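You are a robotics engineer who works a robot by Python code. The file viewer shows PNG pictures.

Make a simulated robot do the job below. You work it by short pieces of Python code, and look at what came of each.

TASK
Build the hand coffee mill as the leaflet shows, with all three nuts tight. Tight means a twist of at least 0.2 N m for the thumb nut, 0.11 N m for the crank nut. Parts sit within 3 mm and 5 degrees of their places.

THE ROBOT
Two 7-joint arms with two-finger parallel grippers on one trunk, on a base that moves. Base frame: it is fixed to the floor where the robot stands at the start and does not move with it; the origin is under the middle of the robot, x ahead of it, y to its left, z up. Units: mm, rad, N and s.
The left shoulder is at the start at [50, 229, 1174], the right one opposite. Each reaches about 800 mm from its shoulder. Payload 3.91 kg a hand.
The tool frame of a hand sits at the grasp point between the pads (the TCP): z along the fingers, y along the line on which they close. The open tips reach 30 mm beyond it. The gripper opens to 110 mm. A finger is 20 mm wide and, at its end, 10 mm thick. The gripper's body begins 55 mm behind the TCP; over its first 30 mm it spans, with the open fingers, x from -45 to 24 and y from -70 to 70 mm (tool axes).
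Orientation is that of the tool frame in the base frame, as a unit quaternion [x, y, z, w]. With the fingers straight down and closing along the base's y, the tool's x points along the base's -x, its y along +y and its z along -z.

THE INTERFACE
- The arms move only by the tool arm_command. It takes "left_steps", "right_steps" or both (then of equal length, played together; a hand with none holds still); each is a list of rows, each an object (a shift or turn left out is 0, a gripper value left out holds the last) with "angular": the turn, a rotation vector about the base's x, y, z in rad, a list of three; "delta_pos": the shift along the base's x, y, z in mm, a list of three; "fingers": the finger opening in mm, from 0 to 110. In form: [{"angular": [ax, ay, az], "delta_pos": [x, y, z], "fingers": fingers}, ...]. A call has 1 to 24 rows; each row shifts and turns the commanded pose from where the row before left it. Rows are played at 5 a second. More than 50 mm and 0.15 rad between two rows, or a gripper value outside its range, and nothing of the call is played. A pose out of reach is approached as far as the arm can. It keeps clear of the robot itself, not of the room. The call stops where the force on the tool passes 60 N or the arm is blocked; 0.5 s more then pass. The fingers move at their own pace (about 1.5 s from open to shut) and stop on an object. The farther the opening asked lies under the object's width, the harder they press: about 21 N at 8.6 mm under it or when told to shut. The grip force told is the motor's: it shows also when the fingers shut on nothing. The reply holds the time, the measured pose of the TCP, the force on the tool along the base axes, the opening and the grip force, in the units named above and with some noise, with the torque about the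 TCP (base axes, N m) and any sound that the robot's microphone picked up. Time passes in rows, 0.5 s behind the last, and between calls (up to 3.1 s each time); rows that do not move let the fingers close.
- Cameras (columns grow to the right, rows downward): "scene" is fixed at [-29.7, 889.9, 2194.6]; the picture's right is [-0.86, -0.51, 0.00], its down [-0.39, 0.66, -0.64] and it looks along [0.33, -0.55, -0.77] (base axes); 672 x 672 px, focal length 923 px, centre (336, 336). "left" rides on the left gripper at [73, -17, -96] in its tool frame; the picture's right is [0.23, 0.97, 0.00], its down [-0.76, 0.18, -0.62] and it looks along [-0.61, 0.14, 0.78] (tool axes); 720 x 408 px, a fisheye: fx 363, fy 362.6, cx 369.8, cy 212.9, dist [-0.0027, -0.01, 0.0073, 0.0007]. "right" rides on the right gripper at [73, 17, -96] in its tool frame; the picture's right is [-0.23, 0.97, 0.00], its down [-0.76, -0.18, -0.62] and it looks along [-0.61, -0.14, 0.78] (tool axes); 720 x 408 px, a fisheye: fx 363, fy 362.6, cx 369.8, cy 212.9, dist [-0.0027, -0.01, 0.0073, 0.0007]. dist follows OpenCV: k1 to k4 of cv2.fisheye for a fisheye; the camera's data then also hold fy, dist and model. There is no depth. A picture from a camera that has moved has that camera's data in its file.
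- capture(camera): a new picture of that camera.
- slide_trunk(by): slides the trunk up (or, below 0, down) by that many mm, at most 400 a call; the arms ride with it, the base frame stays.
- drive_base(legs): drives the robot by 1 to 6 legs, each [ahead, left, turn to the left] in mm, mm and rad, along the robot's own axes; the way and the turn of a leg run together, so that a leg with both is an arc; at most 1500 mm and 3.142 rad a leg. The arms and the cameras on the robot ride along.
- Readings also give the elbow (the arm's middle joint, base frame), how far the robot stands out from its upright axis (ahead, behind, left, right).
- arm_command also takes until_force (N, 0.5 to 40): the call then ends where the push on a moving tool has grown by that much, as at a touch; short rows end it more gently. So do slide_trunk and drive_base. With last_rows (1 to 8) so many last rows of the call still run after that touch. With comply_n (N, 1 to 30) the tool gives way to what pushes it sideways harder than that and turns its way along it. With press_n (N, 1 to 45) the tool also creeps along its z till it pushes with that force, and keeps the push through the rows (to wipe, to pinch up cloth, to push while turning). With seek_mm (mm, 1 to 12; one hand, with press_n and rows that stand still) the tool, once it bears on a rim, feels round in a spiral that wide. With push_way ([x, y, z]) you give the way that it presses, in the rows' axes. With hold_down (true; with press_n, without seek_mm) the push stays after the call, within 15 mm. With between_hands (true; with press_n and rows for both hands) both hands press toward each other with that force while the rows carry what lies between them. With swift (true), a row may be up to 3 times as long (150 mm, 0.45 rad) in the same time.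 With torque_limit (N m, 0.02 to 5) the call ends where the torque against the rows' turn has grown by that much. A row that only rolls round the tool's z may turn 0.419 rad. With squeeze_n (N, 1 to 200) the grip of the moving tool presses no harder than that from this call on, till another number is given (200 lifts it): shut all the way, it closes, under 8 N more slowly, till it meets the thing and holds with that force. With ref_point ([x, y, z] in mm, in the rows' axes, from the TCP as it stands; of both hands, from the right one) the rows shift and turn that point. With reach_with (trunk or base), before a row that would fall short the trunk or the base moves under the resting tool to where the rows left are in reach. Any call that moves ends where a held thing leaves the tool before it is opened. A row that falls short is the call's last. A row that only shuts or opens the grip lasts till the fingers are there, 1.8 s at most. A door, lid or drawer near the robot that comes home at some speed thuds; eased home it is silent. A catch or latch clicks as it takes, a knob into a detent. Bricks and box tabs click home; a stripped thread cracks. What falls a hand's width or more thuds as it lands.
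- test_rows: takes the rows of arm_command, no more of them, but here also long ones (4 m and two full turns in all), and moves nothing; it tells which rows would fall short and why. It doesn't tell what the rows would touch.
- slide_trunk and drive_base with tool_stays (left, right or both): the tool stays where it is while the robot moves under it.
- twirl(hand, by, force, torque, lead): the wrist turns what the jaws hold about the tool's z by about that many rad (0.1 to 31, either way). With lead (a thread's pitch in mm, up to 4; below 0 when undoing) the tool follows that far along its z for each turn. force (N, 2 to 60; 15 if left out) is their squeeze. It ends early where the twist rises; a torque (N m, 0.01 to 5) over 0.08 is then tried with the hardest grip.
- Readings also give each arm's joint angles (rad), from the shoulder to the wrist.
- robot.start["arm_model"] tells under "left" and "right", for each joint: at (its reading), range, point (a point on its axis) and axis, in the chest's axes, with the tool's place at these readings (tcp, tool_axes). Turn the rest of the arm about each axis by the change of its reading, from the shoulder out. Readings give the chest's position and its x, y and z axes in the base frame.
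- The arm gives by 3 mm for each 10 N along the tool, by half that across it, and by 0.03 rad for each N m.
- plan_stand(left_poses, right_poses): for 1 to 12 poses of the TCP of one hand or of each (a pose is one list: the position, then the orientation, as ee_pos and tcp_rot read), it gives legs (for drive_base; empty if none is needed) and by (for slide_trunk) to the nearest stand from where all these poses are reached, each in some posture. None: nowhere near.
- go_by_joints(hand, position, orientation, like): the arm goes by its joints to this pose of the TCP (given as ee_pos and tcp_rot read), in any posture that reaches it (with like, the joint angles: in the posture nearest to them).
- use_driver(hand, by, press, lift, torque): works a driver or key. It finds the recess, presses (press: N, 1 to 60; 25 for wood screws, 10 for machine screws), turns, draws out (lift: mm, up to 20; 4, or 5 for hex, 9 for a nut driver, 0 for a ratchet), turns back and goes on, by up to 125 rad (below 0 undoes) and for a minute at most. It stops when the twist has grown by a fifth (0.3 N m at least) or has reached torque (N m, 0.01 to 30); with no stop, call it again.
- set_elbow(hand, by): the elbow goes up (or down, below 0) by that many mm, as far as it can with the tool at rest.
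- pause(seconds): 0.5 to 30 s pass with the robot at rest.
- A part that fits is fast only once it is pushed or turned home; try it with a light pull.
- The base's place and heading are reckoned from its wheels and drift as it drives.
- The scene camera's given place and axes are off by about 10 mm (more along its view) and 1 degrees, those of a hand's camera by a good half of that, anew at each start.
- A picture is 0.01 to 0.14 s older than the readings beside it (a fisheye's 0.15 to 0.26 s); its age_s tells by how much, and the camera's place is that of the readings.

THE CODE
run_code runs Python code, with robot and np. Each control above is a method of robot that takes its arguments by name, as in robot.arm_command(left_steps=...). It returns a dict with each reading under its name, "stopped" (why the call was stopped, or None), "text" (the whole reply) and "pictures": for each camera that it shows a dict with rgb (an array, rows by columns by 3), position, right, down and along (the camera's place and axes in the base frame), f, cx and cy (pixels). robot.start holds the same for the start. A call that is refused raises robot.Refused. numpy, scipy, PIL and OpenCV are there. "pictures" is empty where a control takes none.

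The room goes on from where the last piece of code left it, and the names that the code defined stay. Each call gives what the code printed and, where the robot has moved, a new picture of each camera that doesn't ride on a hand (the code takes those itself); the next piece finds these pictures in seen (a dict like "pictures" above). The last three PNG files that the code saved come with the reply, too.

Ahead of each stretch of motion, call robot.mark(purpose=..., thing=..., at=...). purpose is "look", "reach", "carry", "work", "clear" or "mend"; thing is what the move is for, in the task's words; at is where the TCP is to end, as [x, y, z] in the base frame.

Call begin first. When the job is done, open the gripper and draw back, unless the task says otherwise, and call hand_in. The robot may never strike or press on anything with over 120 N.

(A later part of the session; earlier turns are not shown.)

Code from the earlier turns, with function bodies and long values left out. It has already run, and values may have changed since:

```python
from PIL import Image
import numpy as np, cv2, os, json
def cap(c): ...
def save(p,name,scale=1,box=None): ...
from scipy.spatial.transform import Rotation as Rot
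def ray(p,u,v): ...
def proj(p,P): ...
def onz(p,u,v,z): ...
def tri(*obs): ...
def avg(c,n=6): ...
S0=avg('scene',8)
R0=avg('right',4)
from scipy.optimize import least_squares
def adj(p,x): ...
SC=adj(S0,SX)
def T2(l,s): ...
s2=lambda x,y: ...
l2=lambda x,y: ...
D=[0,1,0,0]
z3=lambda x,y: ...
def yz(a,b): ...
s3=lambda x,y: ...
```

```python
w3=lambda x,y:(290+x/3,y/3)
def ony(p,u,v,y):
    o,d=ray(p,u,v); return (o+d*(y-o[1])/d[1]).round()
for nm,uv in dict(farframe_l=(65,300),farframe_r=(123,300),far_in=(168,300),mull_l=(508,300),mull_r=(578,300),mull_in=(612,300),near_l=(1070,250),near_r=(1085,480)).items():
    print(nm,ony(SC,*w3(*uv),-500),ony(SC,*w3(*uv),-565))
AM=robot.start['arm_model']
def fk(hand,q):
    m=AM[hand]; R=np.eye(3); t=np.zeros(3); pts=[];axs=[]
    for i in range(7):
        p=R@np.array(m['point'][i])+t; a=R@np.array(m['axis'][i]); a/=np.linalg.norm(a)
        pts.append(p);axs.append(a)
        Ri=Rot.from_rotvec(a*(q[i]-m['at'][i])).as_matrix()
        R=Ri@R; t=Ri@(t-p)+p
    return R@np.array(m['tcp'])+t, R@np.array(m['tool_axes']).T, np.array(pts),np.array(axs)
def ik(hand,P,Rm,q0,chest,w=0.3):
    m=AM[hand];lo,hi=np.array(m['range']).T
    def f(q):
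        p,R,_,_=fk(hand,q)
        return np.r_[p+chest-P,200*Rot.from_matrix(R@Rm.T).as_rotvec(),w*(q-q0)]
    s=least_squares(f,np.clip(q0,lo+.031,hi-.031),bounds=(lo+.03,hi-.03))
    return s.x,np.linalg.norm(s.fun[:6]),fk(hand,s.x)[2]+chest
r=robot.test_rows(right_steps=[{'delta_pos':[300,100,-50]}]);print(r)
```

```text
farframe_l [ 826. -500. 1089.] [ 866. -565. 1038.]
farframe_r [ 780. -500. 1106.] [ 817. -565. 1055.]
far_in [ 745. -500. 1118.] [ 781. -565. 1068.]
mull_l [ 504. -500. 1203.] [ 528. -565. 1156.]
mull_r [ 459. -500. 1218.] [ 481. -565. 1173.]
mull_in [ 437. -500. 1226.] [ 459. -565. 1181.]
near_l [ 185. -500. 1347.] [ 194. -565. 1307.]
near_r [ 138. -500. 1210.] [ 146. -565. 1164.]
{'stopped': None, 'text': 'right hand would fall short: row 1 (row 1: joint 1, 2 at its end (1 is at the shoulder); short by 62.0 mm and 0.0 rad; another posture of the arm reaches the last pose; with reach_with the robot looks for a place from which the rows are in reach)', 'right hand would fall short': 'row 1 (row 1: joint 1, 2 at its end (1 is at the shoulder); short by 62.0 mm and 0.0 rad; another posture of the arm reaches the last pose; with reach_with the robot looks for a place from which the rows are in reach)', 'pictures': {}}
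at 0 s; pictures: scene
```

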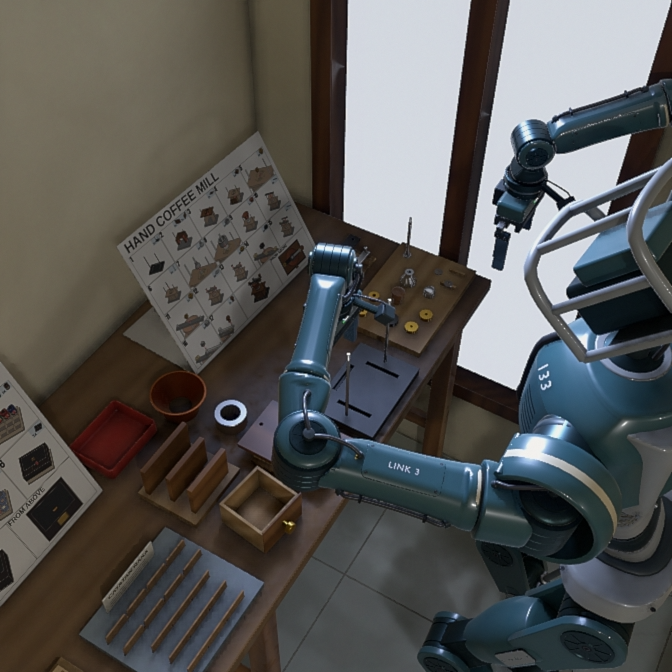

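```python
DOWN=Rot.from_quat([0,1,0,0])
def ori(yaw=0,pitch=0,roll=0):
    # hand down, turned about z by yaw(deg); pitch>0: fingers swing toward the hand's "ahead"
    return Rot.from_euler('z',yaw,degrees=True)*Rot.from_euler('y',-pitch,degrees=True)*Rot.from_euler('x',roll,degrees=True)*DOWN
CAMPOS={'left':np.array([73,-17,-96.]),'right':np.array([73,17,-96.])}
def lookpose(hand,C,phi,az=0):
    y0=13.2 if hand=='right' else -13.2
    R=Rot.from_euler('z',az,degrees=True)*Rot.from_euler('y',-(51.5-phi),degrees=True)*Rot.from_euler('z',y0,degrees=True)*DOWN
    return np.array(C)-R.apply(CAMPOS[hand]),R
P,R=lookpose('right',[655,-165,1040],9)
print(P,R.apply([0,0,1]),R.apply([-.61,-.14,.78]),R.apply([-.23,.97,0]))
chest=np.array([100,150,1174.])
q0=np.array(AM['right']['at'])
rng=np.random.default_rng(0);sols=[]
lo,hi=np.array(AM['right']['range']).T
for i in range(60):
    q,e,pts_=ik('right',P,R.as_matrix(),rng.uniform(lo,hi),chest,w=0.01)
    if e<1 and q[1]<1.2:
        path=[fk('right',q0+(q-q0)*s) for s in np.linspace(0,1,21)]
        print(q,'elbow',pts_[3].round(),'min tcp z',round(min(a[0][2] for a in path)+1174),'min y',round(min(a[0][1] for a in path)+150))
```

```text
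[ 775.12 -164.88 1019.86] [ 0.68 -0.   -0.74] [ 0.99  0.   -0.15] [0. 1. 0.]
[ 2.07 -0.21  2.54  1.33 -1.52 -0.54 -1.5 ] elbow [ 425.  -24. 1307.] min tcp z 919 min y -704
[ 1.99 -0.31  2.35  1.33 -1.38 -0.67 -1.48] elbow [ 429.    2. 1284.] min tcp z 953 min y -706
[ 0.88  0.3  -0.11  1.33 -2.83  1.45  2.94] elbow [ 392. -167. 1000.] min tcp z 1020 min y -280
[ 1.07  0.67 -0.74  1.33 -2.38  1.23 -2.97] elbow [ 378. -261. 1066.] min tcp z 1020 min y -308
[ 1.28  0.78 -1.13  1.33 -2.19  1.08 -2.83] elbow [ 375. -285. 1115.] min tcp z 1020 min y -335
[ 1.76  0.8  -1.92  1.33 -1.87  0.77 -2.64] elbow [ 377. -288. 1209.] min tcp z 1009 min y -379
[ 1.8   0.79 -2.    1.33 -1.83  0.74 -2.62] elbow [ 378. -285. 1219.] min tcp z 1007 min y -382
[ 0.88  0.2   0.02  1.33  0.2  -1.48 -0.3 ] elbow [ 396. -141.  995.] min tcp z 1020 min y -345
[ 1.14  0.72 -0.89  1.33  0.84 -1.18  0.23] elbow [ 376. -272. 1084.] min tcp z 1012 min y -319
[ 1.89  0.75 -2.15  1.33 -1.77  0.67 -2.6 ] elbow [ 379. -279. 1237.] min tcp z 1004 min y -384
[ 0.89  0.33 -0.15  1.33 -2.8   1.44  2.97] elbow [ 391. -176. 1003.] min tcp z 1020 min y -281
[ 1.91 -0.37  2.2   1.33  1.86  0.76  1.7 ] elbow [ 431.   18. 1262.] min tcp z 971 min y -678
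[ 0.99  0.58 -0.54  1.33  0.64 -1.31  0.08] elbow [ 381. -239. 1042.] min tcp z 1017 min y -323
[ 0.94  0.51 -0.42  1.33  0.55 -1.36  0.01] elbow [ 383. -222. 1027.] min tcp z 1019 min y -325
[ 0.89  0.33 -0.15  1.33 -2.8   1.44  2.97] elbow [ 391. -176. 1003.] min tcp z 1020 min y -281
[ 1.07  0.67 -0.74  1.33 -2.38  1.23 -2.97] elbow [ 378. -261. 1066.] min tcp z 1020 min y -308
[ 0.88  0.24 -0.03  1.33  0.25 -1.47 -0.25] elbow [ 394. -153.  997.] min tcp z 1020 min y -342
[ 2.07 -0.21  2.54  1.33  1.63  0.54  1.64] elbow [ 425.  -24. 1307.] min tcp z 918 min y -662
[ 2.07 -0.21  2.54  1.33  1.63  0.54  1.64] elbow [ 425.  -24. 1307.] min tcp z 918 min y -662
[ 2.07 -0.21  2.54  1.33  1.63  0.54  1.64] elbow [ 425.  -24. 1307.] min tcp z 918 min y -662
[ 0.88  0.3  -0.11  1.33 -2.83  1.45  2.94] elbow [ 392. -167. 1000.] min tcp z 1020 min y -280
[ 0.88  0.3  -0.11  1.33 -2.83  1.45  2.94] elbow [ 392. -167. 1000.] min tcp z 1020 min y -280
[ 1.91 -0.37  2.2   1.33 -1.28 -0.76 -1.44] elbow [ 431.   18. 1262.] min tcp z 979 min y -699
[ 1.41  0.81 -1.35  1.33  1.04 -1.    0.37] elbow [ 375. -291. 1141.] min tcp z 999 min y -313
[ 2.07 -0.21  2.54  1.33  1.63  0.54  1.64] elbow [ 425.  -24. 1307.] min tcp z 918 min y -662
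[ 1.47  0.82 -1.46  1.33  1.09 -0.96  0.4 ] elbow [ 375. -293. 1154.] min tcp z 996 min y -311
[ 1.79  0.79 -1.98  1.33 -1.85  0.75 -2.63] elbow [ 378. -286. 1216.] min tcp z 1008 min y -381
[ 2.06 -0.23  2.51  1.33  1.65  0.56  1.64] elbow [ 426.  -21. 1304.] min tcp z 922 min y -664
[ 1.93  0.73 -2.23  1.33 -1.72  0.63 -2.59] elbow [ 381. -274. 1247.] min tcp z 1002 min y -384
[ 1.   -0.2   0.58  1.33  2.83  1.45  2.41] elbow [ 417.  -28. 1023.] min tcp z 1020 min y -519
[ 1.17 -0.37  0.94  1.33  2.57  1.35  2.19] elbow [ 426.   18. 1070.] min tcp z 1020 min y -577
[ 1.97  0.7  -2.31  1.33  1.46 -0.58  0.56] elbow [ 382. -268. 1258.] min tcp z 951 min y -274
[ 2.01 -0.29  2.39  1.33 -1.41 -0.64 -1.48] elbow [ 428.   -4. 1289.] min tcp z 946 min y -706
[ 0.89  0.33 -0.15  1.33 -2.8   1.44  2.97] elbow [ 391. -176. 1003.] min tcp z 1020 min y -281
[ 1.85  0.77 -2.08  1.33  1.34 -0.7   0.53] elbow [ 379. -282. 1229.] min tcp z 966 min y -288
[ 2.07 -0.21  2.54  1.33  1.63  0.54  1.64] elbow [ 425.  -24. 1307.] min tcp z 918 min y -662
[ 1.87  0.76 -2.11  1.33 -1.78  0.69 -2.61] elbow [ 379. -281. 1233.] min tcp z 1005 min y -384
[ 1.17 -0.37  0.94  1.33  2.57  1.35  2.19] elbow [ 426.   18. 1070.] min tcp z 1020 min y -577
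[ 0.89  0.06  0.21  1.33  0.02 -1.49 -0.45] elbow [ 403. -100.  996.] min tcp z 1020 min y -362
[ 1.74  0.8  -1.9   1.33  1.26 -0.78  0.5 ] elbow [ 377. -289. 1207.] min tcp z 976 min y -297
[ 1.17 -0.37  0.94  1.33  2.57  1.35  2.19] elbow [ 426.   18. 1070.] min tcp z 1020 min y -577
[ 0.95  0.53 -0.45  1.33  0.58 -1.34  0.03] elbow [ 382. -228. 1031.] min tcp z 1018 min y -324
[ 1.91 -0.37  2.2   1.33 -1.28 -0.76 -1.44] elbow [ 431.   18. 1262.] min tcp z 979 min y -699
[ 1.   -0.2   0.58  1.33  2.83  1.45  2.41] elbow [ 417.  -28. 1023.] min tcp z 1020 min y -519
at 0 s; pictures: none, as the robot has not moved
```

```python
qlook=np.array([1.14,0.72,-0.89,1.33,0.84,-1.18,0.23])
for s_ in np.linspace(0,1,11):
    p,Rm,pts_,_=fk('right',q0+(qlook-q0)*s_)
    print(round(s_,1),'tip',(p+Rm@[0,0,30]+chest).round(),'cam',(p+Rm@CAMPOS['right']+chest).round(),'wrist',(pts_[5]+chest).round(),'elbow',(pts_[3]+chest).round())
ST=dict(robot.start)
PICS={}
def upd(r,show=True,hands=('left','right')):
    for k,v in r.items():
        if k!='pictures': ST[k]=v
    if show:
        print('t',r.get('t'),'stopped:',r.get('stopped'))
        for h in hands:
            if h+'_ee_pos' in r:
                Rm=Rot.from_quat(r[h+'_tcp_rot'])*DOWN.inv()
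                print(' ',h,np.array(r[h+'_ee_pos']),'ypr',Rm.as_euler('ZYX',degrees=True).round(1),'F',r[h+'_contact_force'],'M',r[h+'_moment'],'w',r[h+'_grip_width'],'g',r[h+'_grasp_force'])
                print('     elbow',r[h+'_elbow'],'q',np.array(r[h+'_joint angles']))
        known={'stopped','text','t','pictures','trunk travel left (down, up)','robot x, y, heading','stands out','chest position','chest axes'}
        for k,v in r.items():
            if k not in known and not (k.startswith(('left_','right_')) and k.split('_',1)[1] in('ee_pos','tcp_rot','contact_force','moment','grip_width','grasp_force','joint angles','elbow')): print('  *',k,':',v)
        print('  base',r.get('robot x, y, heading'),'chest',r.get('chest position'),'out',r.get('stands out'))
    return r
def pose(h): return np.array(ST[h+'_ee_pos'],float),Rot.from_quat(ST[h+'_tcp_rot'])
def shot(h,name,n=3):
    rs=[robot.capture(camera=h) for _ in range(n)]
    p=dict(rs[-1]['pictures'][h]); p['rgb']=np.mean([q['pictures'][h]['rgb'].astype(float) for q in rs],0).round().astype(np.uint8)
    for k in('position','right','down','along'): p[k]=np.mean([q['pictures'][h][k] for q in rs],0)
    p['hand']=h
    if h!='scene':
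        if h+'_ee_pos' in rs[-1]:
            p['tcp']=np.mean([q[h+'_ee_pos'] for q in rs],0); p['quat']=Rot.from_quat([q[h+'_tcp_rot'] for q in rs]).mean().as_quat(); p['w']=rs[-1][h+'_grip_width']
            upd(rs[-1],False)
        else:
            p['tcp']=np.array(ST[h+'_ee_pos']);p['quat']=np.array(ST[h+'_tcp_rot']);p['w']=ST[h+'_grip_width']
    PICS[name]=p
    return p
r=robot.capture(camera='left');print(r.keys(),r['text'])
L0=shot('left','L0',4);R0=shot('right','R0',4)
```

```text
0.0 tip [ 401. -138. 1098.] cam [ 328. -121. 1224.] wrist [ 401. -138. 1318.] elbow [ 154. -284. 1408.]
0.1 tip [ 444. -180. 1113.] cam [ 350. -167. 1226.] wrist [ 405. -193. 1330.] elbow [ 136. -321. 1368.]
0.2 tip [ 480. -225. 1119.] cam [ 372. -213. 1217.] wrist [ 409. -246. 1326.] elbow [ 128. -351. 1322.]
0.3 tip [ 512. -265. 1112.] cam [ 394. -252. 1197.] wrist [ 418. -291. 1309.] elbow [ 131. -373. 1272.]
0.4 tip [ 545. -297. 1093.] cam [ 420. -282. 1169.] wrist [ 434. -324. 1281.] elbow [ 145. -386. 1223.]
0.5 tip [ 580. -314. 1066.] cam [ 452. -298. 1135.] wrist [ 459. -341. 1247.] elbow [ 170. -389. 1177.]
0.6 tip [ 620. -314. 1036.] cam [ 489. -298. 1100.] wrist [ 492. -339. 1213.] elbow [ 204. -383. 1138.]
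0.7 tip [ 664. -297. 1010.] cam [ 531. -283. 1070.] wrist [ 532. -320. 1185.] elbow [ 245. -367. 1108.]
0.8 tip [ 709. -264.  992.] cam [ 574. -254. 1048.] wrist [ 574. -282. 1165.] elbow [ 290. -343. 1088.]
0.9 tip [ 753. -219.  986.] cam [ 616. -214. 1036.] wrist [ 614. -230. 1156.] elbow [ 334. -311. 1080.]
1.0 tip [ 795. -164.  994.] cam [ 655. -164. 1038.] wrist [ 647. -164. 1158.] elbow [ 376. -272. 1084.]
dict_keys(['stopped', 'text', 'taken', 'pictures']) taken
at 0 s; pictures: none, as the robot has not moved
```

```python
robot.mark(purpose='look',thing='leaflet',at=[float(x) for x in P])
r=upd(robot.drive_base(legs=[[100,150,0]]))
print(r['text'])
```

```text
t 2.1 stopped: None
  left [ 561.8  206.6 1068.4] ypr [-0.1  0.   0. ] F [-0.2, -0.6, -0.6] M [-0.01, 0.03, -0.01] w 109.9 g 0.0
     elbow [443.2, 481.0, 1211.5] q [ 1.7   0.39 -1.47  1.59 -1.45  1.72 -1.92]
  right [ 400.  -136.7 1127.7] ypr [-0.2  0.   0.1] F [0.1, -0.1, 0.3] M [0.01, 0.01, -0.05] w 110.0 g 0.0
     elbow [152.1, -278.2, 1407.4] q [ 0.07  2.41  0.15  2.27  2.38 -1.22  0.58]
  base [100.3, 153.1, -0.003] chest [100.4, 151.9, 1174.7] out [508.0, 295.0, 387.0, 506.0]
t: 2.1
left_ee_pos: [561.8, 206.6, 1068.4]
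left_tcp_rot: [0.001, 1.0, 0.0, 0.0]
left_contact_force: [-0.2, -0.6, -0.6]
left_moment: [-0.01, 0.03, -0.01]
left_grip_width: 109.9
left_grasp_force: 0.0
left_joint angles: [1.695, 0.386, -1.47, 1.59, -1.452, 1.716, -1.922]
left_elbow: [443.2, 481.0, 1211.5]
right_ee_pos: [400.0, -136.7, 1127.7]
right_tcp_rot: [0.002, 1.0, 0.001, 0.0]
right_contact_force: [0.1, -0.1, 0.3]
right_moment: [0.01, 0.01, -0.05]
right_grip_width: 110.0
right_grasp_force: 0.0
right_joint angles: [0.07, 2.412, 0.154, 2.265, 2.381, -1.218, 0.579]
right_elbow: [152.1, -278.2, 1407.4]
trunk travel left (down, up): [-394.0, 109.0]
robot x, y, heading: [100.3, 153.1, -0.003]
stands out: [508.0, 295.0, 387.0, 506.0]
chest position: [100.4, 151.9, 1174.7]
chest axes: [[1.0, -0.0019, 0.0003], [0.0019, 1.0, 0.0004], [-0.0003, -0.0004, 1.0]]
at 2 s; pictures: scene
```

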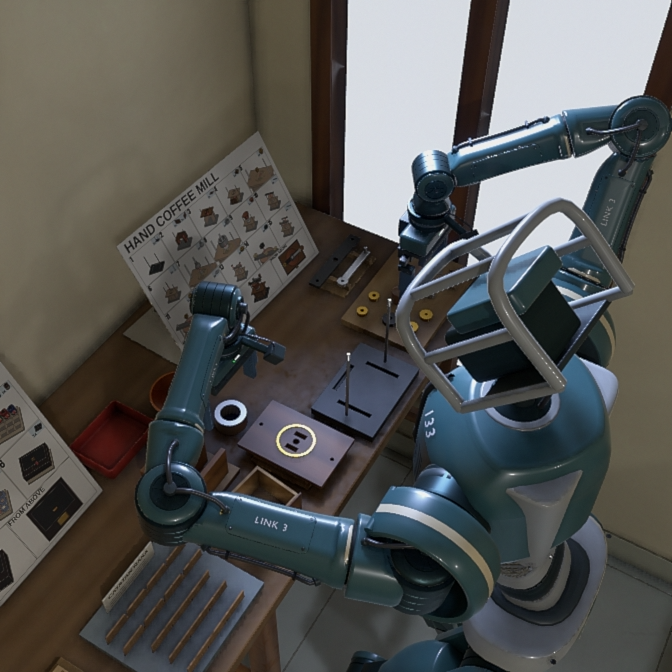

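```python
L1=shot('left','L1');R1=shot('right','R1');S1=shot('scene','S1',6)
save(L1,'l.png',2);save(R1,'r.png',2)
r=upd(robot.go_by_joints(hand='right',position=P.tolist(),orientation=R.as_quat().tolist(),like=qlook.tolist()))
R2=shot('right','R2',6)
save(np.ascontiguousarray(R2['rgb'][::-1,::-1]),'r2.png',2.5)
```

```text
t 5.9 stopped: None
  left [ 562.3  207.1 1068.3] ypr [-0.1  0.   0. ] F [-0.3, -0.1, 0.4] M [0.01, -0.03, 0.04] w 109.9 g 0.0
     elbow [443.2, 481.0, 1211.5] q [ 1.7   0.38 -1.47  1.59 -1.45  1.72 -1.92]
  right [ 774.2 -164.9 1019. ] ypr [ 17.5 -41.3 -11.7] F [-0.3, -0.2, 0.3] M [-0.01, -0.03, 0.01] w 110.0 g 0.1
     elbow [379.3, -267.9, 1079.5] q [ 1.12  0.71 -0.84  1.33  0.81 -1.19  0.21]
  base [100.5, 153.4, -0.003] chest [100.9, 153.5, 1174.3] out [714.0, 295.0, 388.0, 491.0]
at 6 s; pictures: scene, l.png, r.png, r2.png
```

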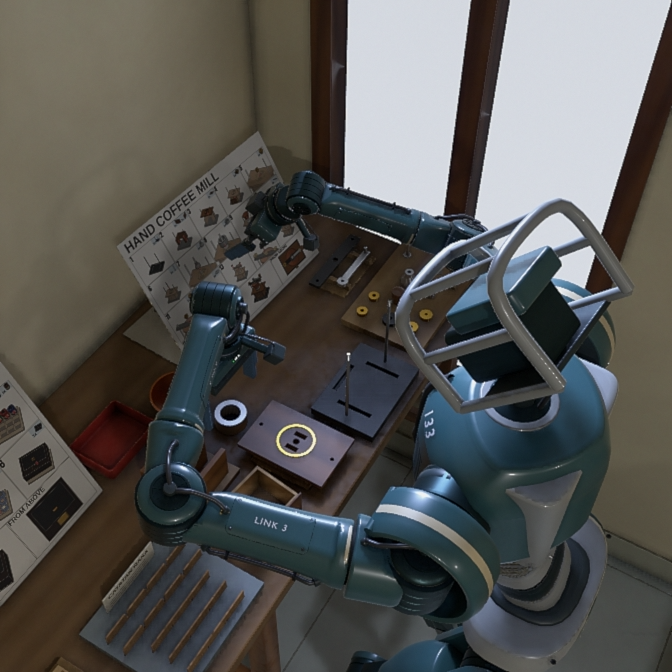

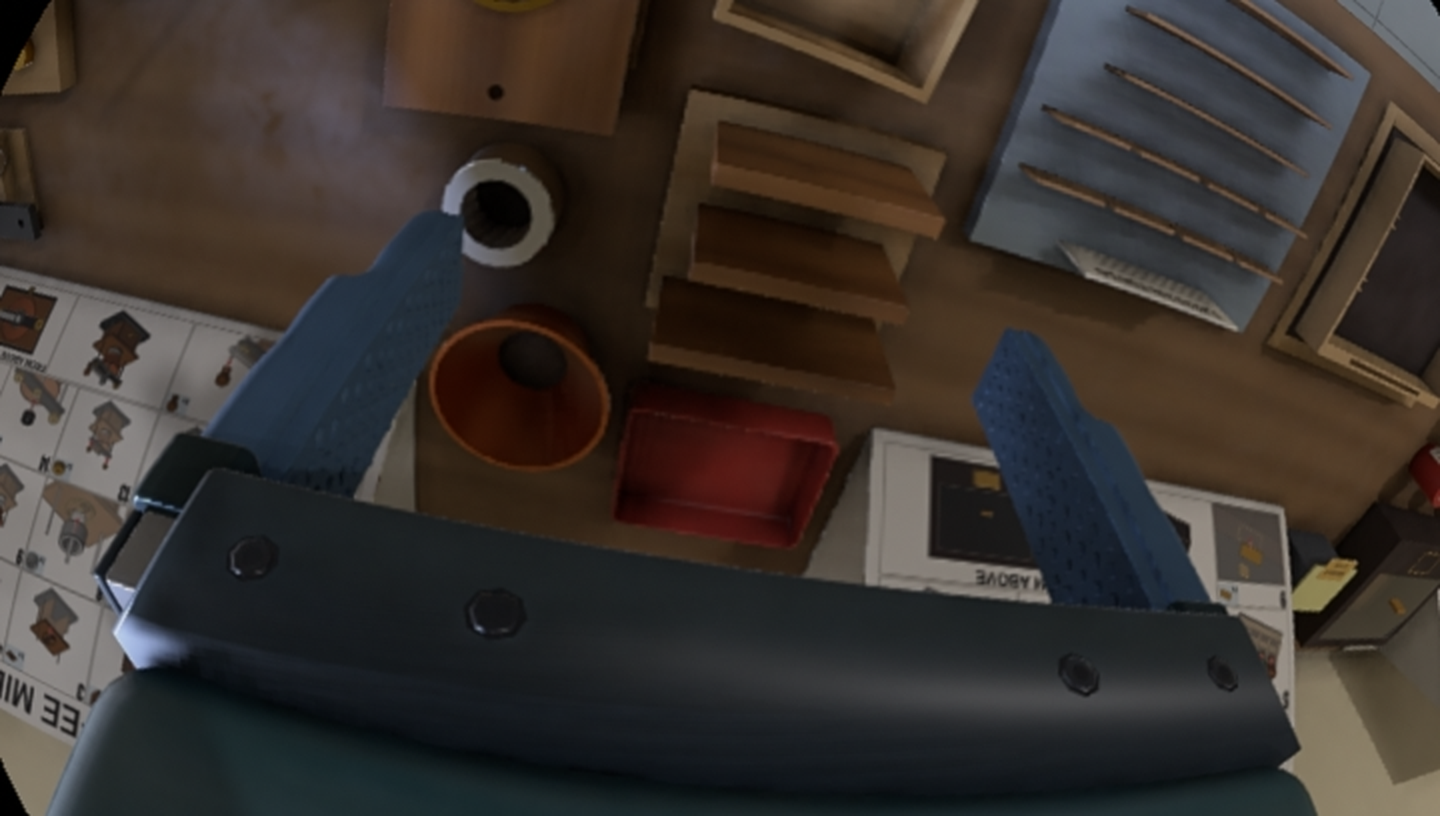

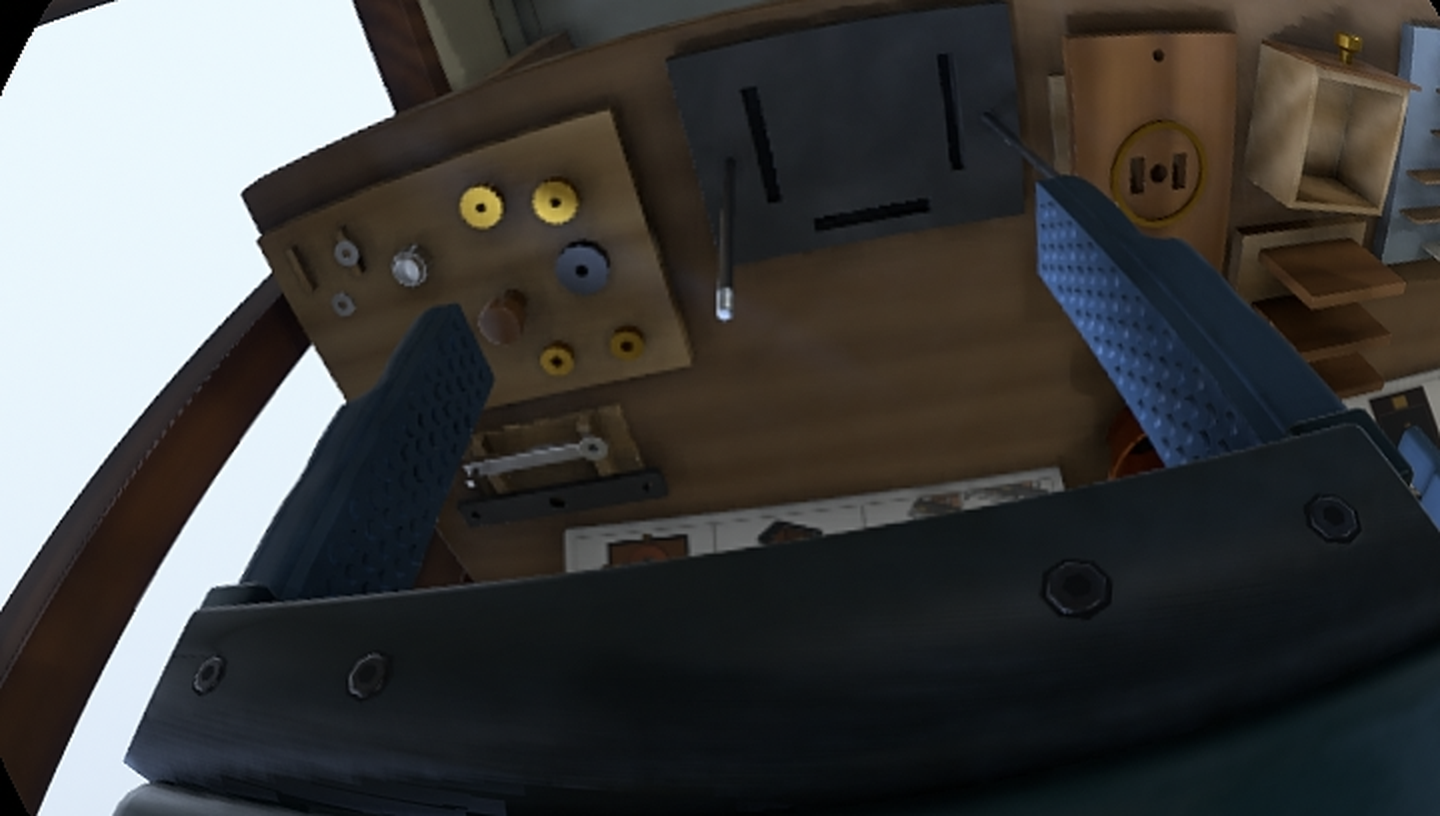

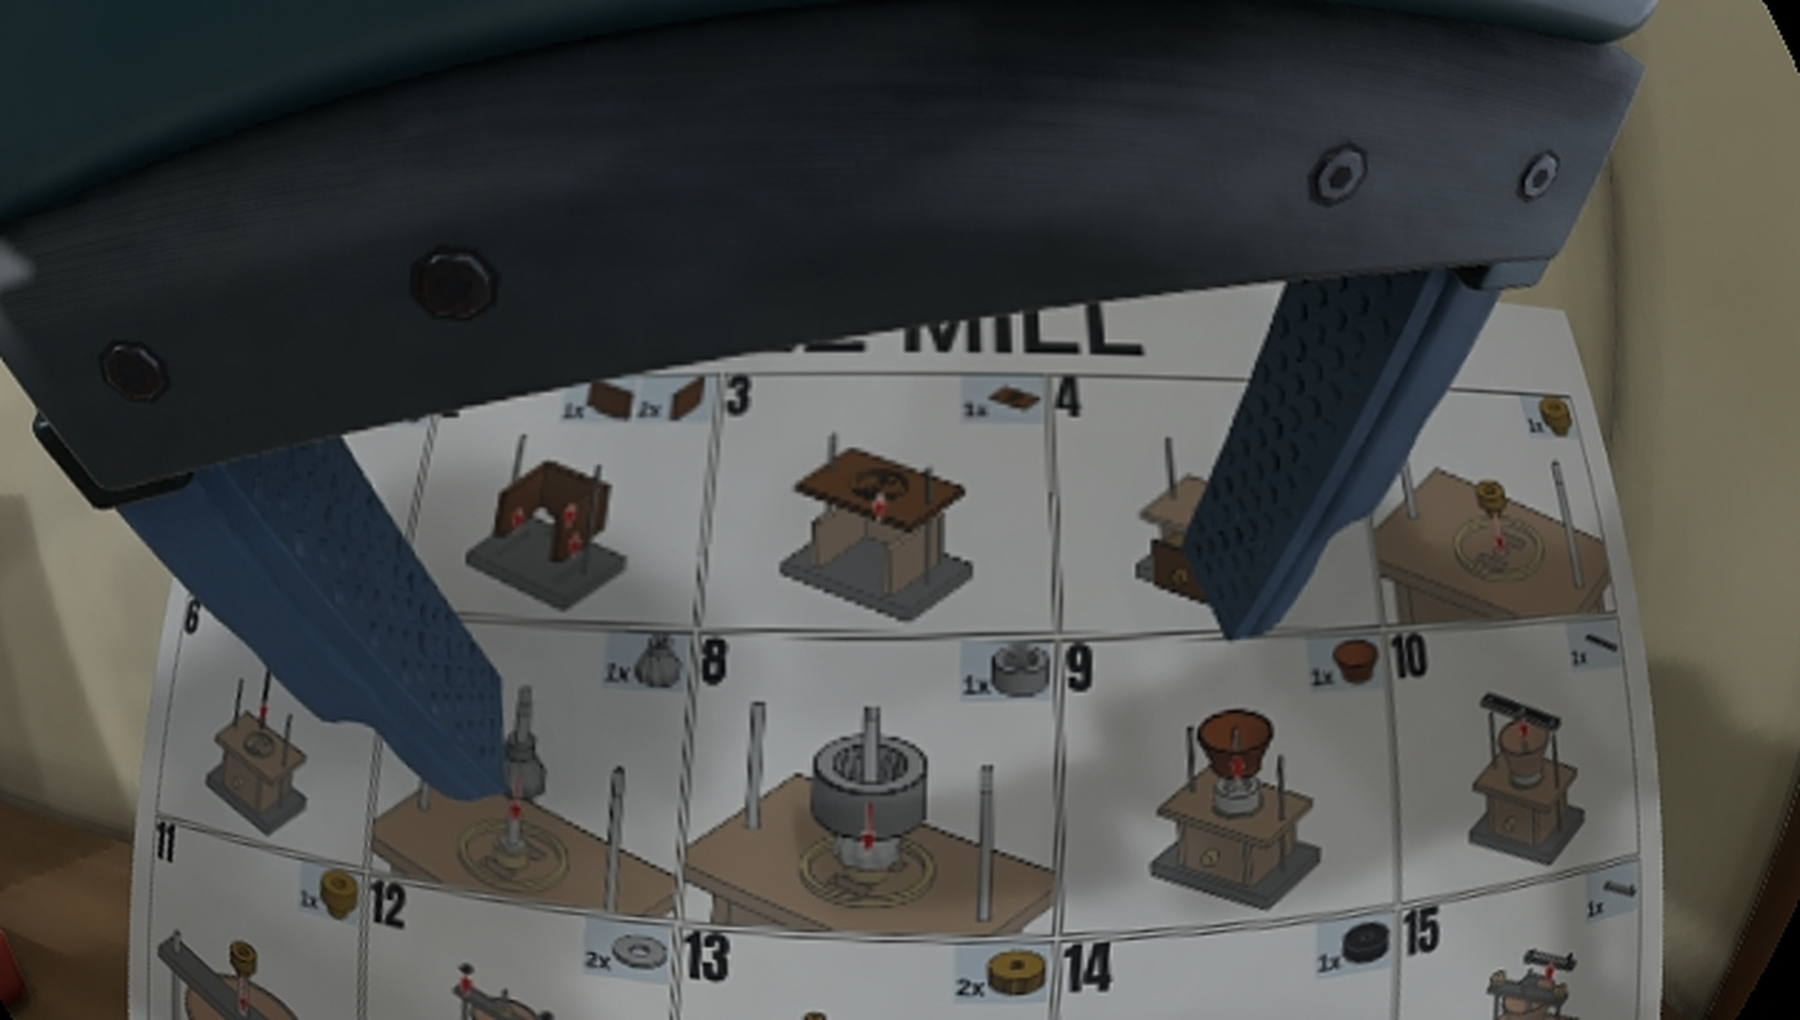

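```python
from scipy.spatial.transform import Slerp
def mkrows(h,wps,v=40.,w=0.13,blend=30.,n=None,start=None,ease=True):
    """wps: list of (pos, Rot or None, fingers or None). Returns rows on a blended path."""
    p0,r0=start if start is not None else pose(h)
    Ps=[p0];Rs=[r0];Fs=[None]
    for wp in wps:
        wp=list(wp)+[None]*(3-len(wp))
        Ps.append(np.array(wp[0],float) if wp[0] is not None else Ps[-1]);Rs.append(wp[1] if wp[1] is not None else Rs[-1]);Fs.append(wp[2])
    Ps=np.array(Ps); m=len(Ps)-1
    seg=np.array([max(np.linalg.norm(Ps[i+1]-Ps[i])/v,(Rs[i+1]*Rs[i].inv()).magnitude()/w,1e-3) for i in range(m)])
    T=np.r_[0,np.cumsum(seg)]
    sl=Slerp(T,Rot.concatenate(Rs))
    lin=lambda t:np.array([np.interp(t,T,Ps[:,k]) for k in range(3)])
    hw=[0]+[min(blend/v,seg[i-1]*.45,seg[i]*.45) for i in range(1,m)]+[0]
    def at(t):
        for i in range(1,m):
            if hw[i]>0 and abs(t-T[i])<hw[i]:
                s=(t-T[i]+hw[i])/(2*hw[i]); a=lin(T[i]-hw[i]);b=lin(T[i]+hw[i])
                return (1-s)**2*a+2*s*(1-s)*Ps[i]+s*s*b
        return lin(t)
    N=n or (int(np.ceil(T[-1]+(1.0 if ease and T[-1]>1 else 0))))
    N=max(N,1)
    wt=np.ones(N)
    if ease and N>=3: wt[0]=wt[-1]=0.5
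    ts=np.minimum(np.cumsum(wt)/wt.sum()*T[-1],T[-1])
    rows=[];pp=p0;rr=r0;tp=0
    for t in ts:
        p=at(t);r=sl(t)
        row={'delta_pos':[round(float(x),3) for x in p-pp],'angular':[round(float(x),5) for x in (r*rr.inv()).as_rotvec()]}
        i=min(int(np.searchsorted(T,(t+tp)/2)),m); tp=t
        fs=[f for f in Fs[:i+1] if f is not None]
        if fs: row['fingers']=float(fs[-1])
        rows.append(row);pp=p;rr=r
    return rows
def play(left=None,right=None,show=True,**kw):
    n=max(len(left or []),len(right or []))
    pad=lambda x:x+[{'delta_pos':[0,0,0]}]*(n-len(x))
    hs=tuple(h for h,x in(('left',left),('right',right)) if x)
    for i in range(0,n,24):
        a={}
        if left: a['left_steps']=pad(left)[i:i+24]
        if right: a['right_steps']=pad(right)[i:i+24]
        r=robot.arm_command(**a,**kw)
        upd(r,show and (i+24>=n or bool(r['stopped'])),hs)
        if r['stopped']: break
    return r
def go(h,wps,v=40.,w=0.13,blend=30.,n=None,**kw):
    return play(**{h:mkrows(h,wps,v,w,blend,n)},**kw)
def test(h,wps,**k):
    r=robot.test_rows(**{h+'_steps':mkrows(h,wps,**k)[:24]});print(r['text']);return r
def mark(purpose,thing,at): robot.mark(purpose=purpose,thing=thing,at=[float(x) for x in at])
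P2,Rr2=lookpose('right',[645,-165,975],26)
print(P2,P2+Rr2.apply([0,0,30]))
mark('look','leaflet',P2)
test('right',[(P2,Rr2)])
```

```text
[ 753.98 -164.88  920.62] [ 766.9  -164.88  893.54]
every row is in reach
at 6 s; pictures: scene
```

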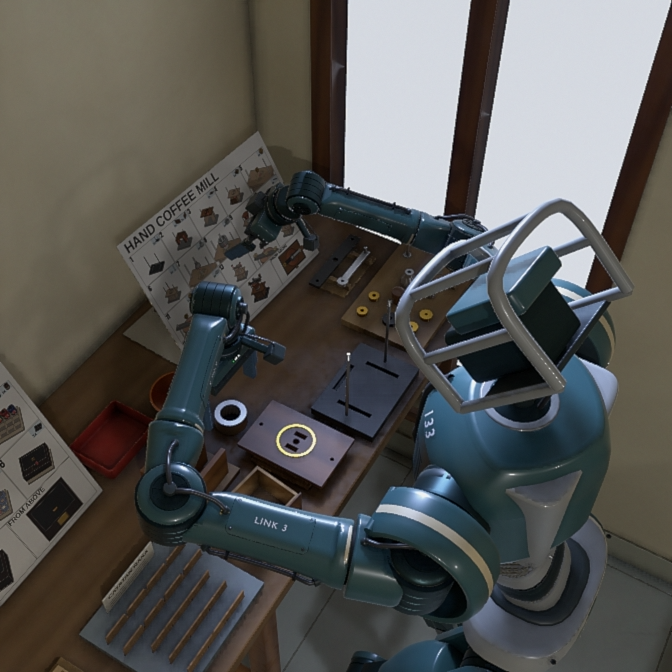

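```python
P2,Rr2=lookpose('right',[645,-165,1005],33)
print(P2)
mark('look','leaflet',P2)
go('right',[(P2,Rr2)],v=30)
R3=shot('right','R3',6)
save(np.ascontiguousarray(R3['rgb'][::-1,::-1]),'r2.png',2.5)
```

```text
[ 746.54 -164.88  937.74]
t 8.0 stopped: None
  right [ 747.4 -167.2  939.2] ypr [ 13.8 -17.9  -4.4] F [-0.9, 0.1, 1.1] M [0.01, 0.02, 0.02] w 110.0 g 0.1
     elbow [394.9, -234.7, 1077.2] q [ 1.15  0.58 -0.89  1.04  0.95 -1.44  0.06]
  * right joints allow a turn about the tool's z of : [3.665, -3.142]
  base [100.5, 153.4, -0.003] chest [100.9, 153.5, 1174.3] out [681.0, 295.0, 388.0, 458.0]
at 8 s; pictures: scene, r2.png
```

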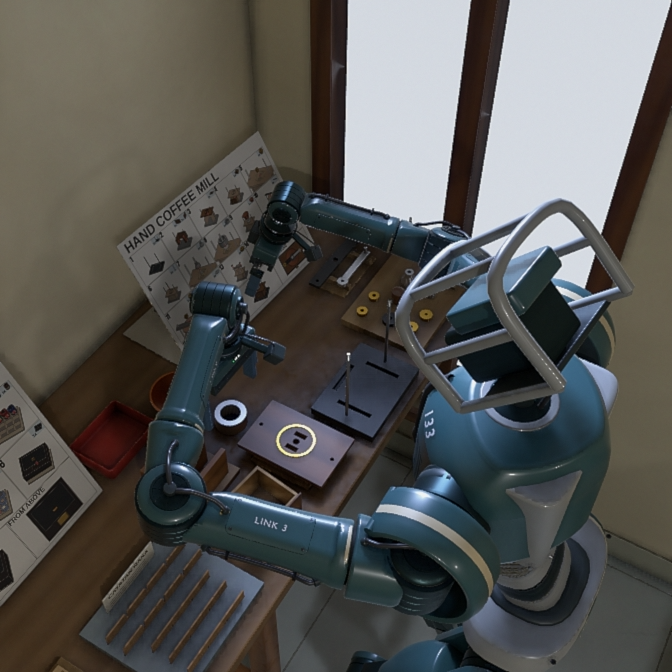

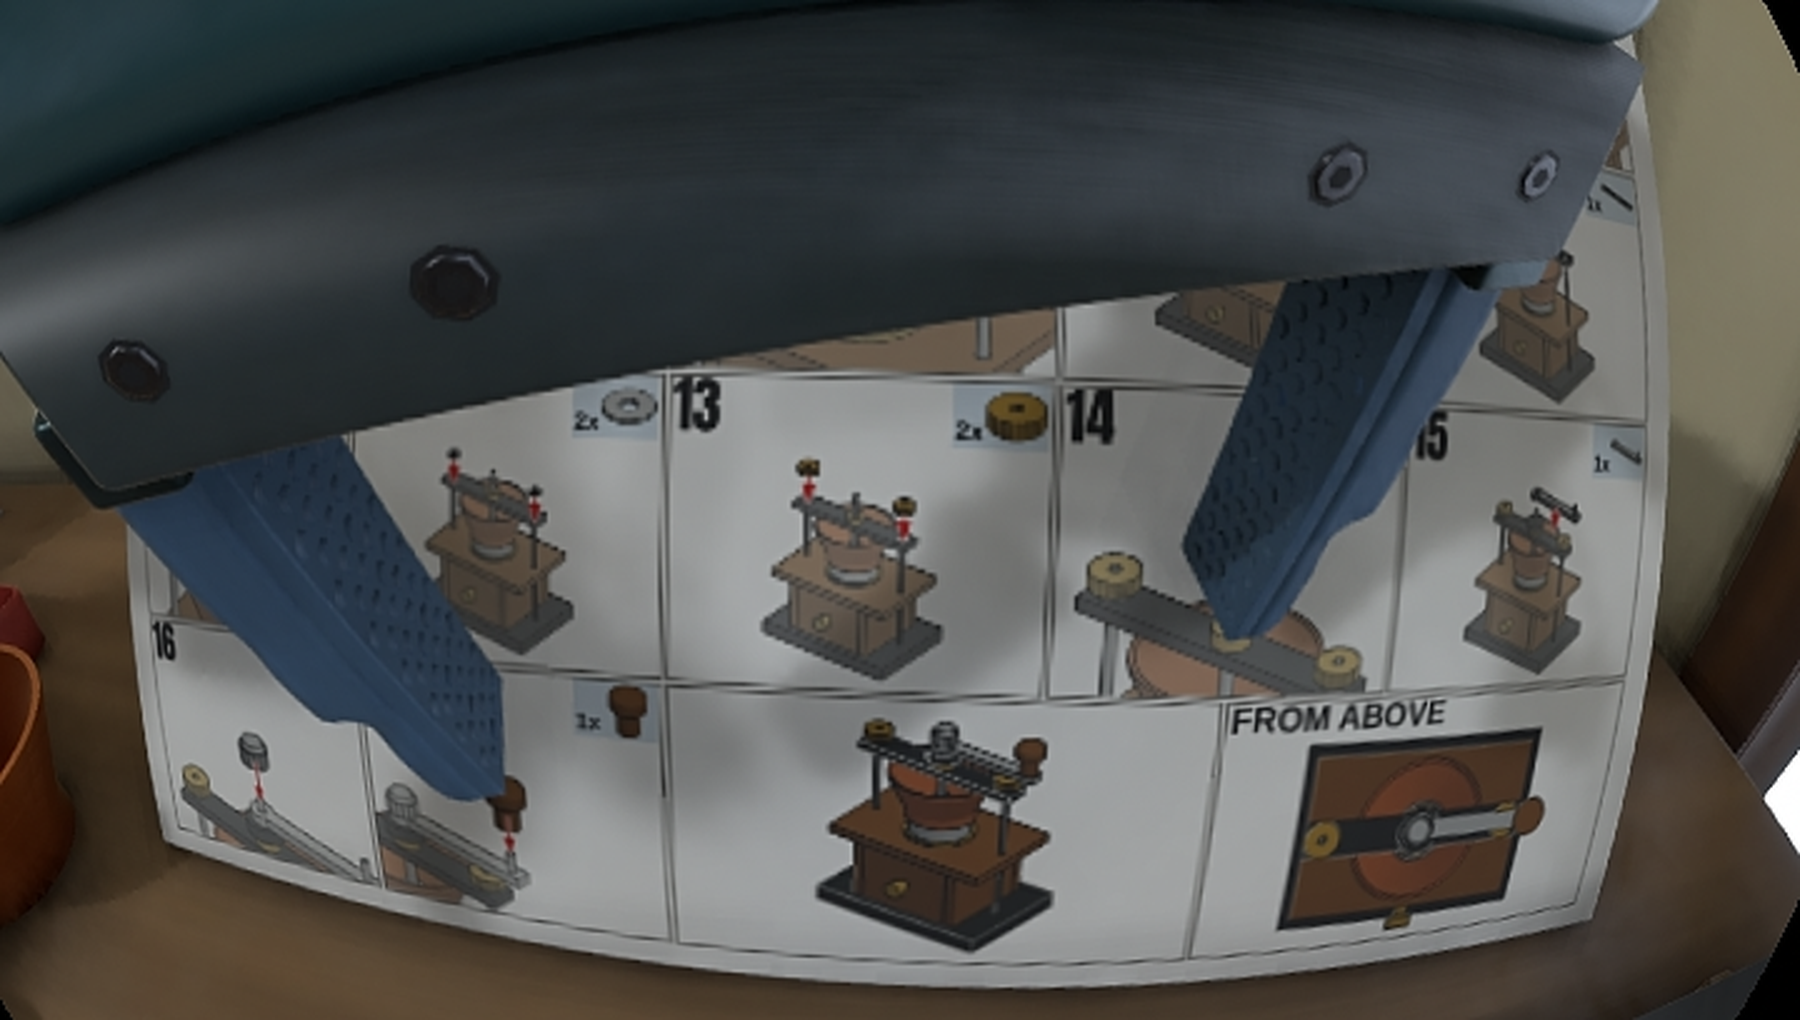

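```python
f25=lambda x,y:(719-(x/2.5-.3),407-(y/2.5-.3))
a,e=tri((R2,*f25(1058,937)),(R3,*f25(1058,381)));print(a,e)
b,e=tri((R2,*f25(678,920)),(R3,*f25(668,371)));print(b,e)
BLc=onz(R3,*f25(166,843),800);BRc=onz(R3,*f25(1591,918),800);print(BLc,BRc,np.linalg.norm(BLc-BRc))
def rect(p,O,ex,ey,W,H,s):
    u,v=np.meshgrid(np.arange(int(W*s))/s,np.arange(int(H*s))/s)
    X=np.array(O)+u[...,None]*np.array(ex)+v[...,None]*np.array(ey)
    uv=proj(p,X).astype(np.float32)
    return cv2.remap(p['rgb'],uv[...,0],uv[...,1],cv2.INTER_CUBIC)
ex=(BRc-BLc)/np.linalg.norm(BRc-BLc); up=np.array([np.sin(.44),0,np.cos(.44)])
O=BLc+up*297
A=rect(R2,O,ex,-up,430,297,4.4);B=rect(R3,O,ex,-up,430,297,4.4)
g=lambda im,k=1.7:np.clip(im.astype(float)*k,0,255).astype(np.uint8)
save(g(A)[100:950],'a.png');save(g(B)[680:],'b.png')
```

```text
[ 787.  -198.9  937.8] [0.3, 0.3]
[ 793.6 -129.4  936.6] [0.5, 0.5]
[758.4  55.8 800. ] [ 732.19 -377.83  800.  ] 434.4244801646513
at 8 s; pictures: a.png, b.png
```

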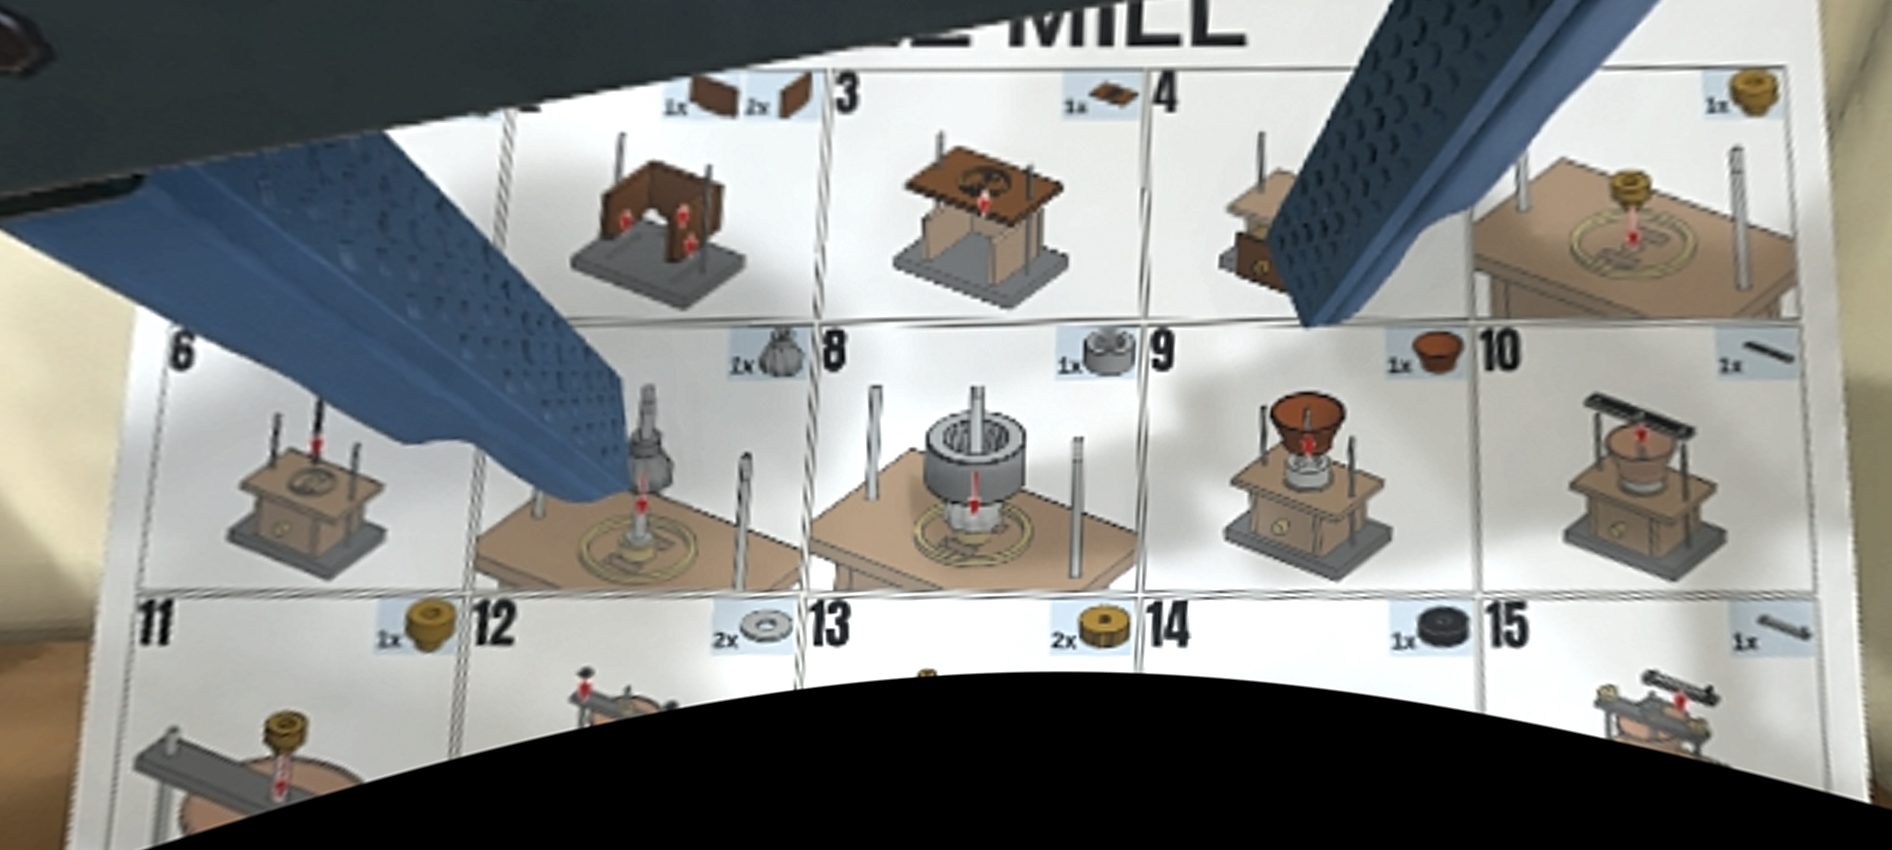

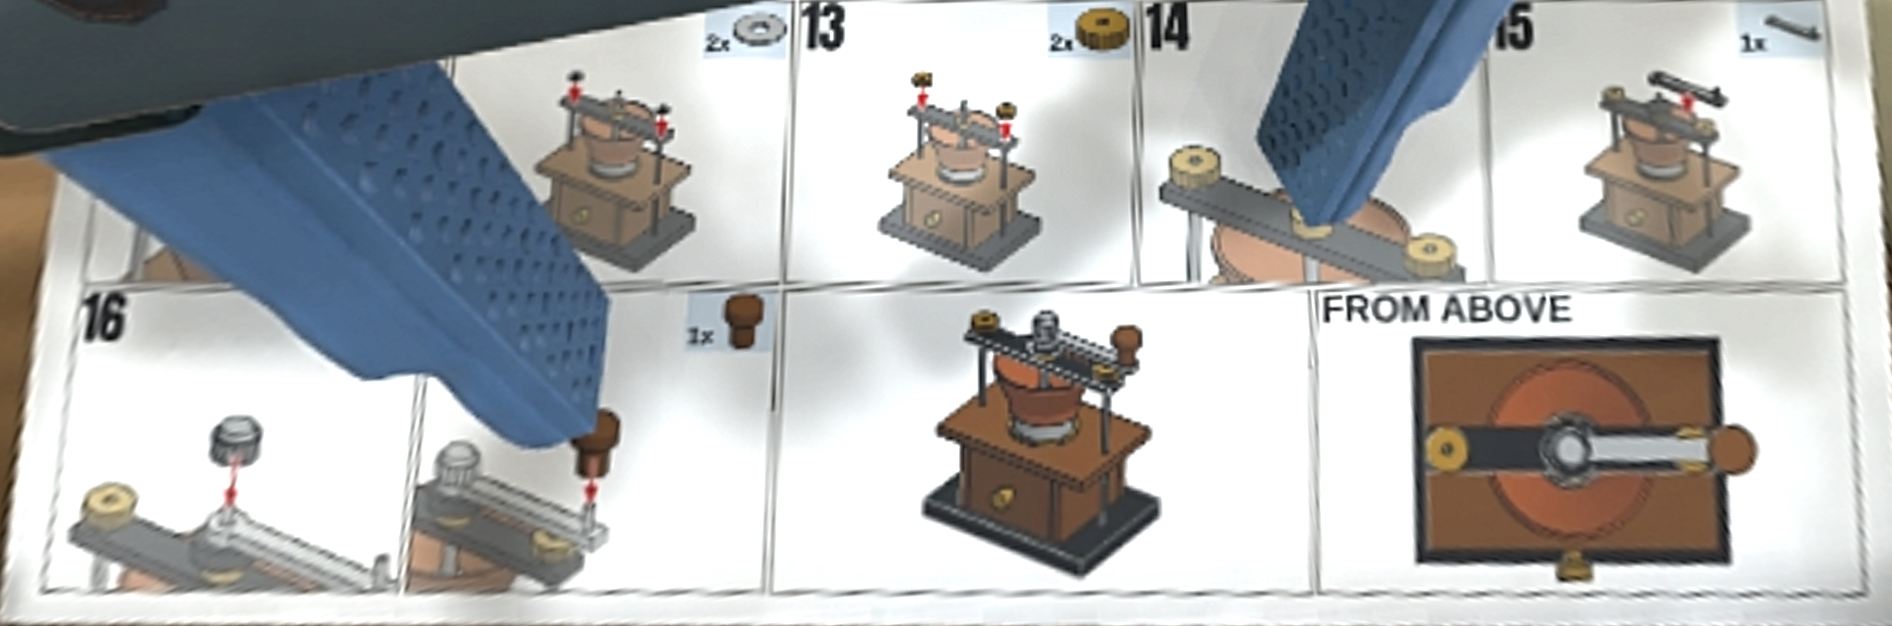

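```python
for i in range(4):
    p=cap('left');print(p['position'],np.array(p['right']).round(4).tolist(),np.array(p['along']).round(4).tolist())
from PIL import ImageDraw
def zoom(p,box,s,name=None,gain=1.5,pts=None,lines=None,step=10,gamma=1.0):
    x0,y0,x1,y1=box
    a=p['rgb'].astype(np.float32)/255
    a=np.clip(a*gain,0,1)**gamma
    M=np.array([[1/s,0,x0],[0,1/s,y0]],np.float32)
    im=cv2.warpAffine((a*255).astype(np.uint8),M,(int((x1-x0)*s),int((y1-y0)*s)),flags=cv2.INTER_CUBIC|cv2.WARP_INVERSE_MAP)
    im=Image.fromarray(im);d=ImageDraw.Draw(im)
    if step:
        for x in range(int(np.ceil(x0/step))*step,int(x1),step): d.line([((x-x0)*s,0),((x-x0)*s,6)],fill='yellow');d.text(((x-x0)*s+2,6),str(x),fill='yellow')
        for y in range(int(np.ceil(y0/step))*step,int(y1),step): d.line([(0,(y-y0)*s),(6,(y-y0)*s)],fill='yellow');d.text((8,(y-y0)*s-4),str(y),fill='yellow')
    for u,v in (pts if pts is not None else []):
        X,Y=(u-x0)*s,(v-y0)*s; d.line([(X-5,Y),(X+5,Y)],fill='lime');d.line([(X,Y-5),(X,Y+5)],fill='lime')
    for ln in (lines or []):
        d.line([((u-x0)*s,(v-y0)*s) for u,v in ln],fill='cyan')
    if name: im.save(name)
    return im
def hcat(ims,name=None,cols=None):
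    cols=cols or len(ims); w=max(i.width for i in ims)+4;h=max(i.height for i in ims)+4
    rows=(len(ims)+cols-1)//cols
    o=Image.new('RGB',(w*cols,h*rows),'white')
    for k,i in enumerate(ims): o.paste(i,((k%cols)*w,(k//cols)*h))
    if name:o.save(name)
    return o
hcat([zoom(L1,(190,90,260,170),8,gain=2),zoom(L0,(470,150,540,230),8,gain=2),zoom(R2,(195,140,265,220),8,gain=2),zoom(R2,(495,75,565,155),8,gain=2)],'a.png',2)
```

```text
[ 489.9  190.2 1164.9] [-0.2269, 0.9739, 0.0002] [0.6077, 0.1417, -0.7814]
[ 489.9  190.2 1164.9] [-0.2269, 0.9739, 0.0002] [0.6077, 0.1417, -0.7814]
[ 489.9  190.2 1164.9] [-0.2269, 0.9739, 0.0002] [0.6077, 0.1417, -0.7814]
[ 489.9  190.2 1164.9] [-0.2269, 0.9739, 0.0002] [0.6077, 0.1417, -0.7814]
at 8 s; pictures: a.png
```

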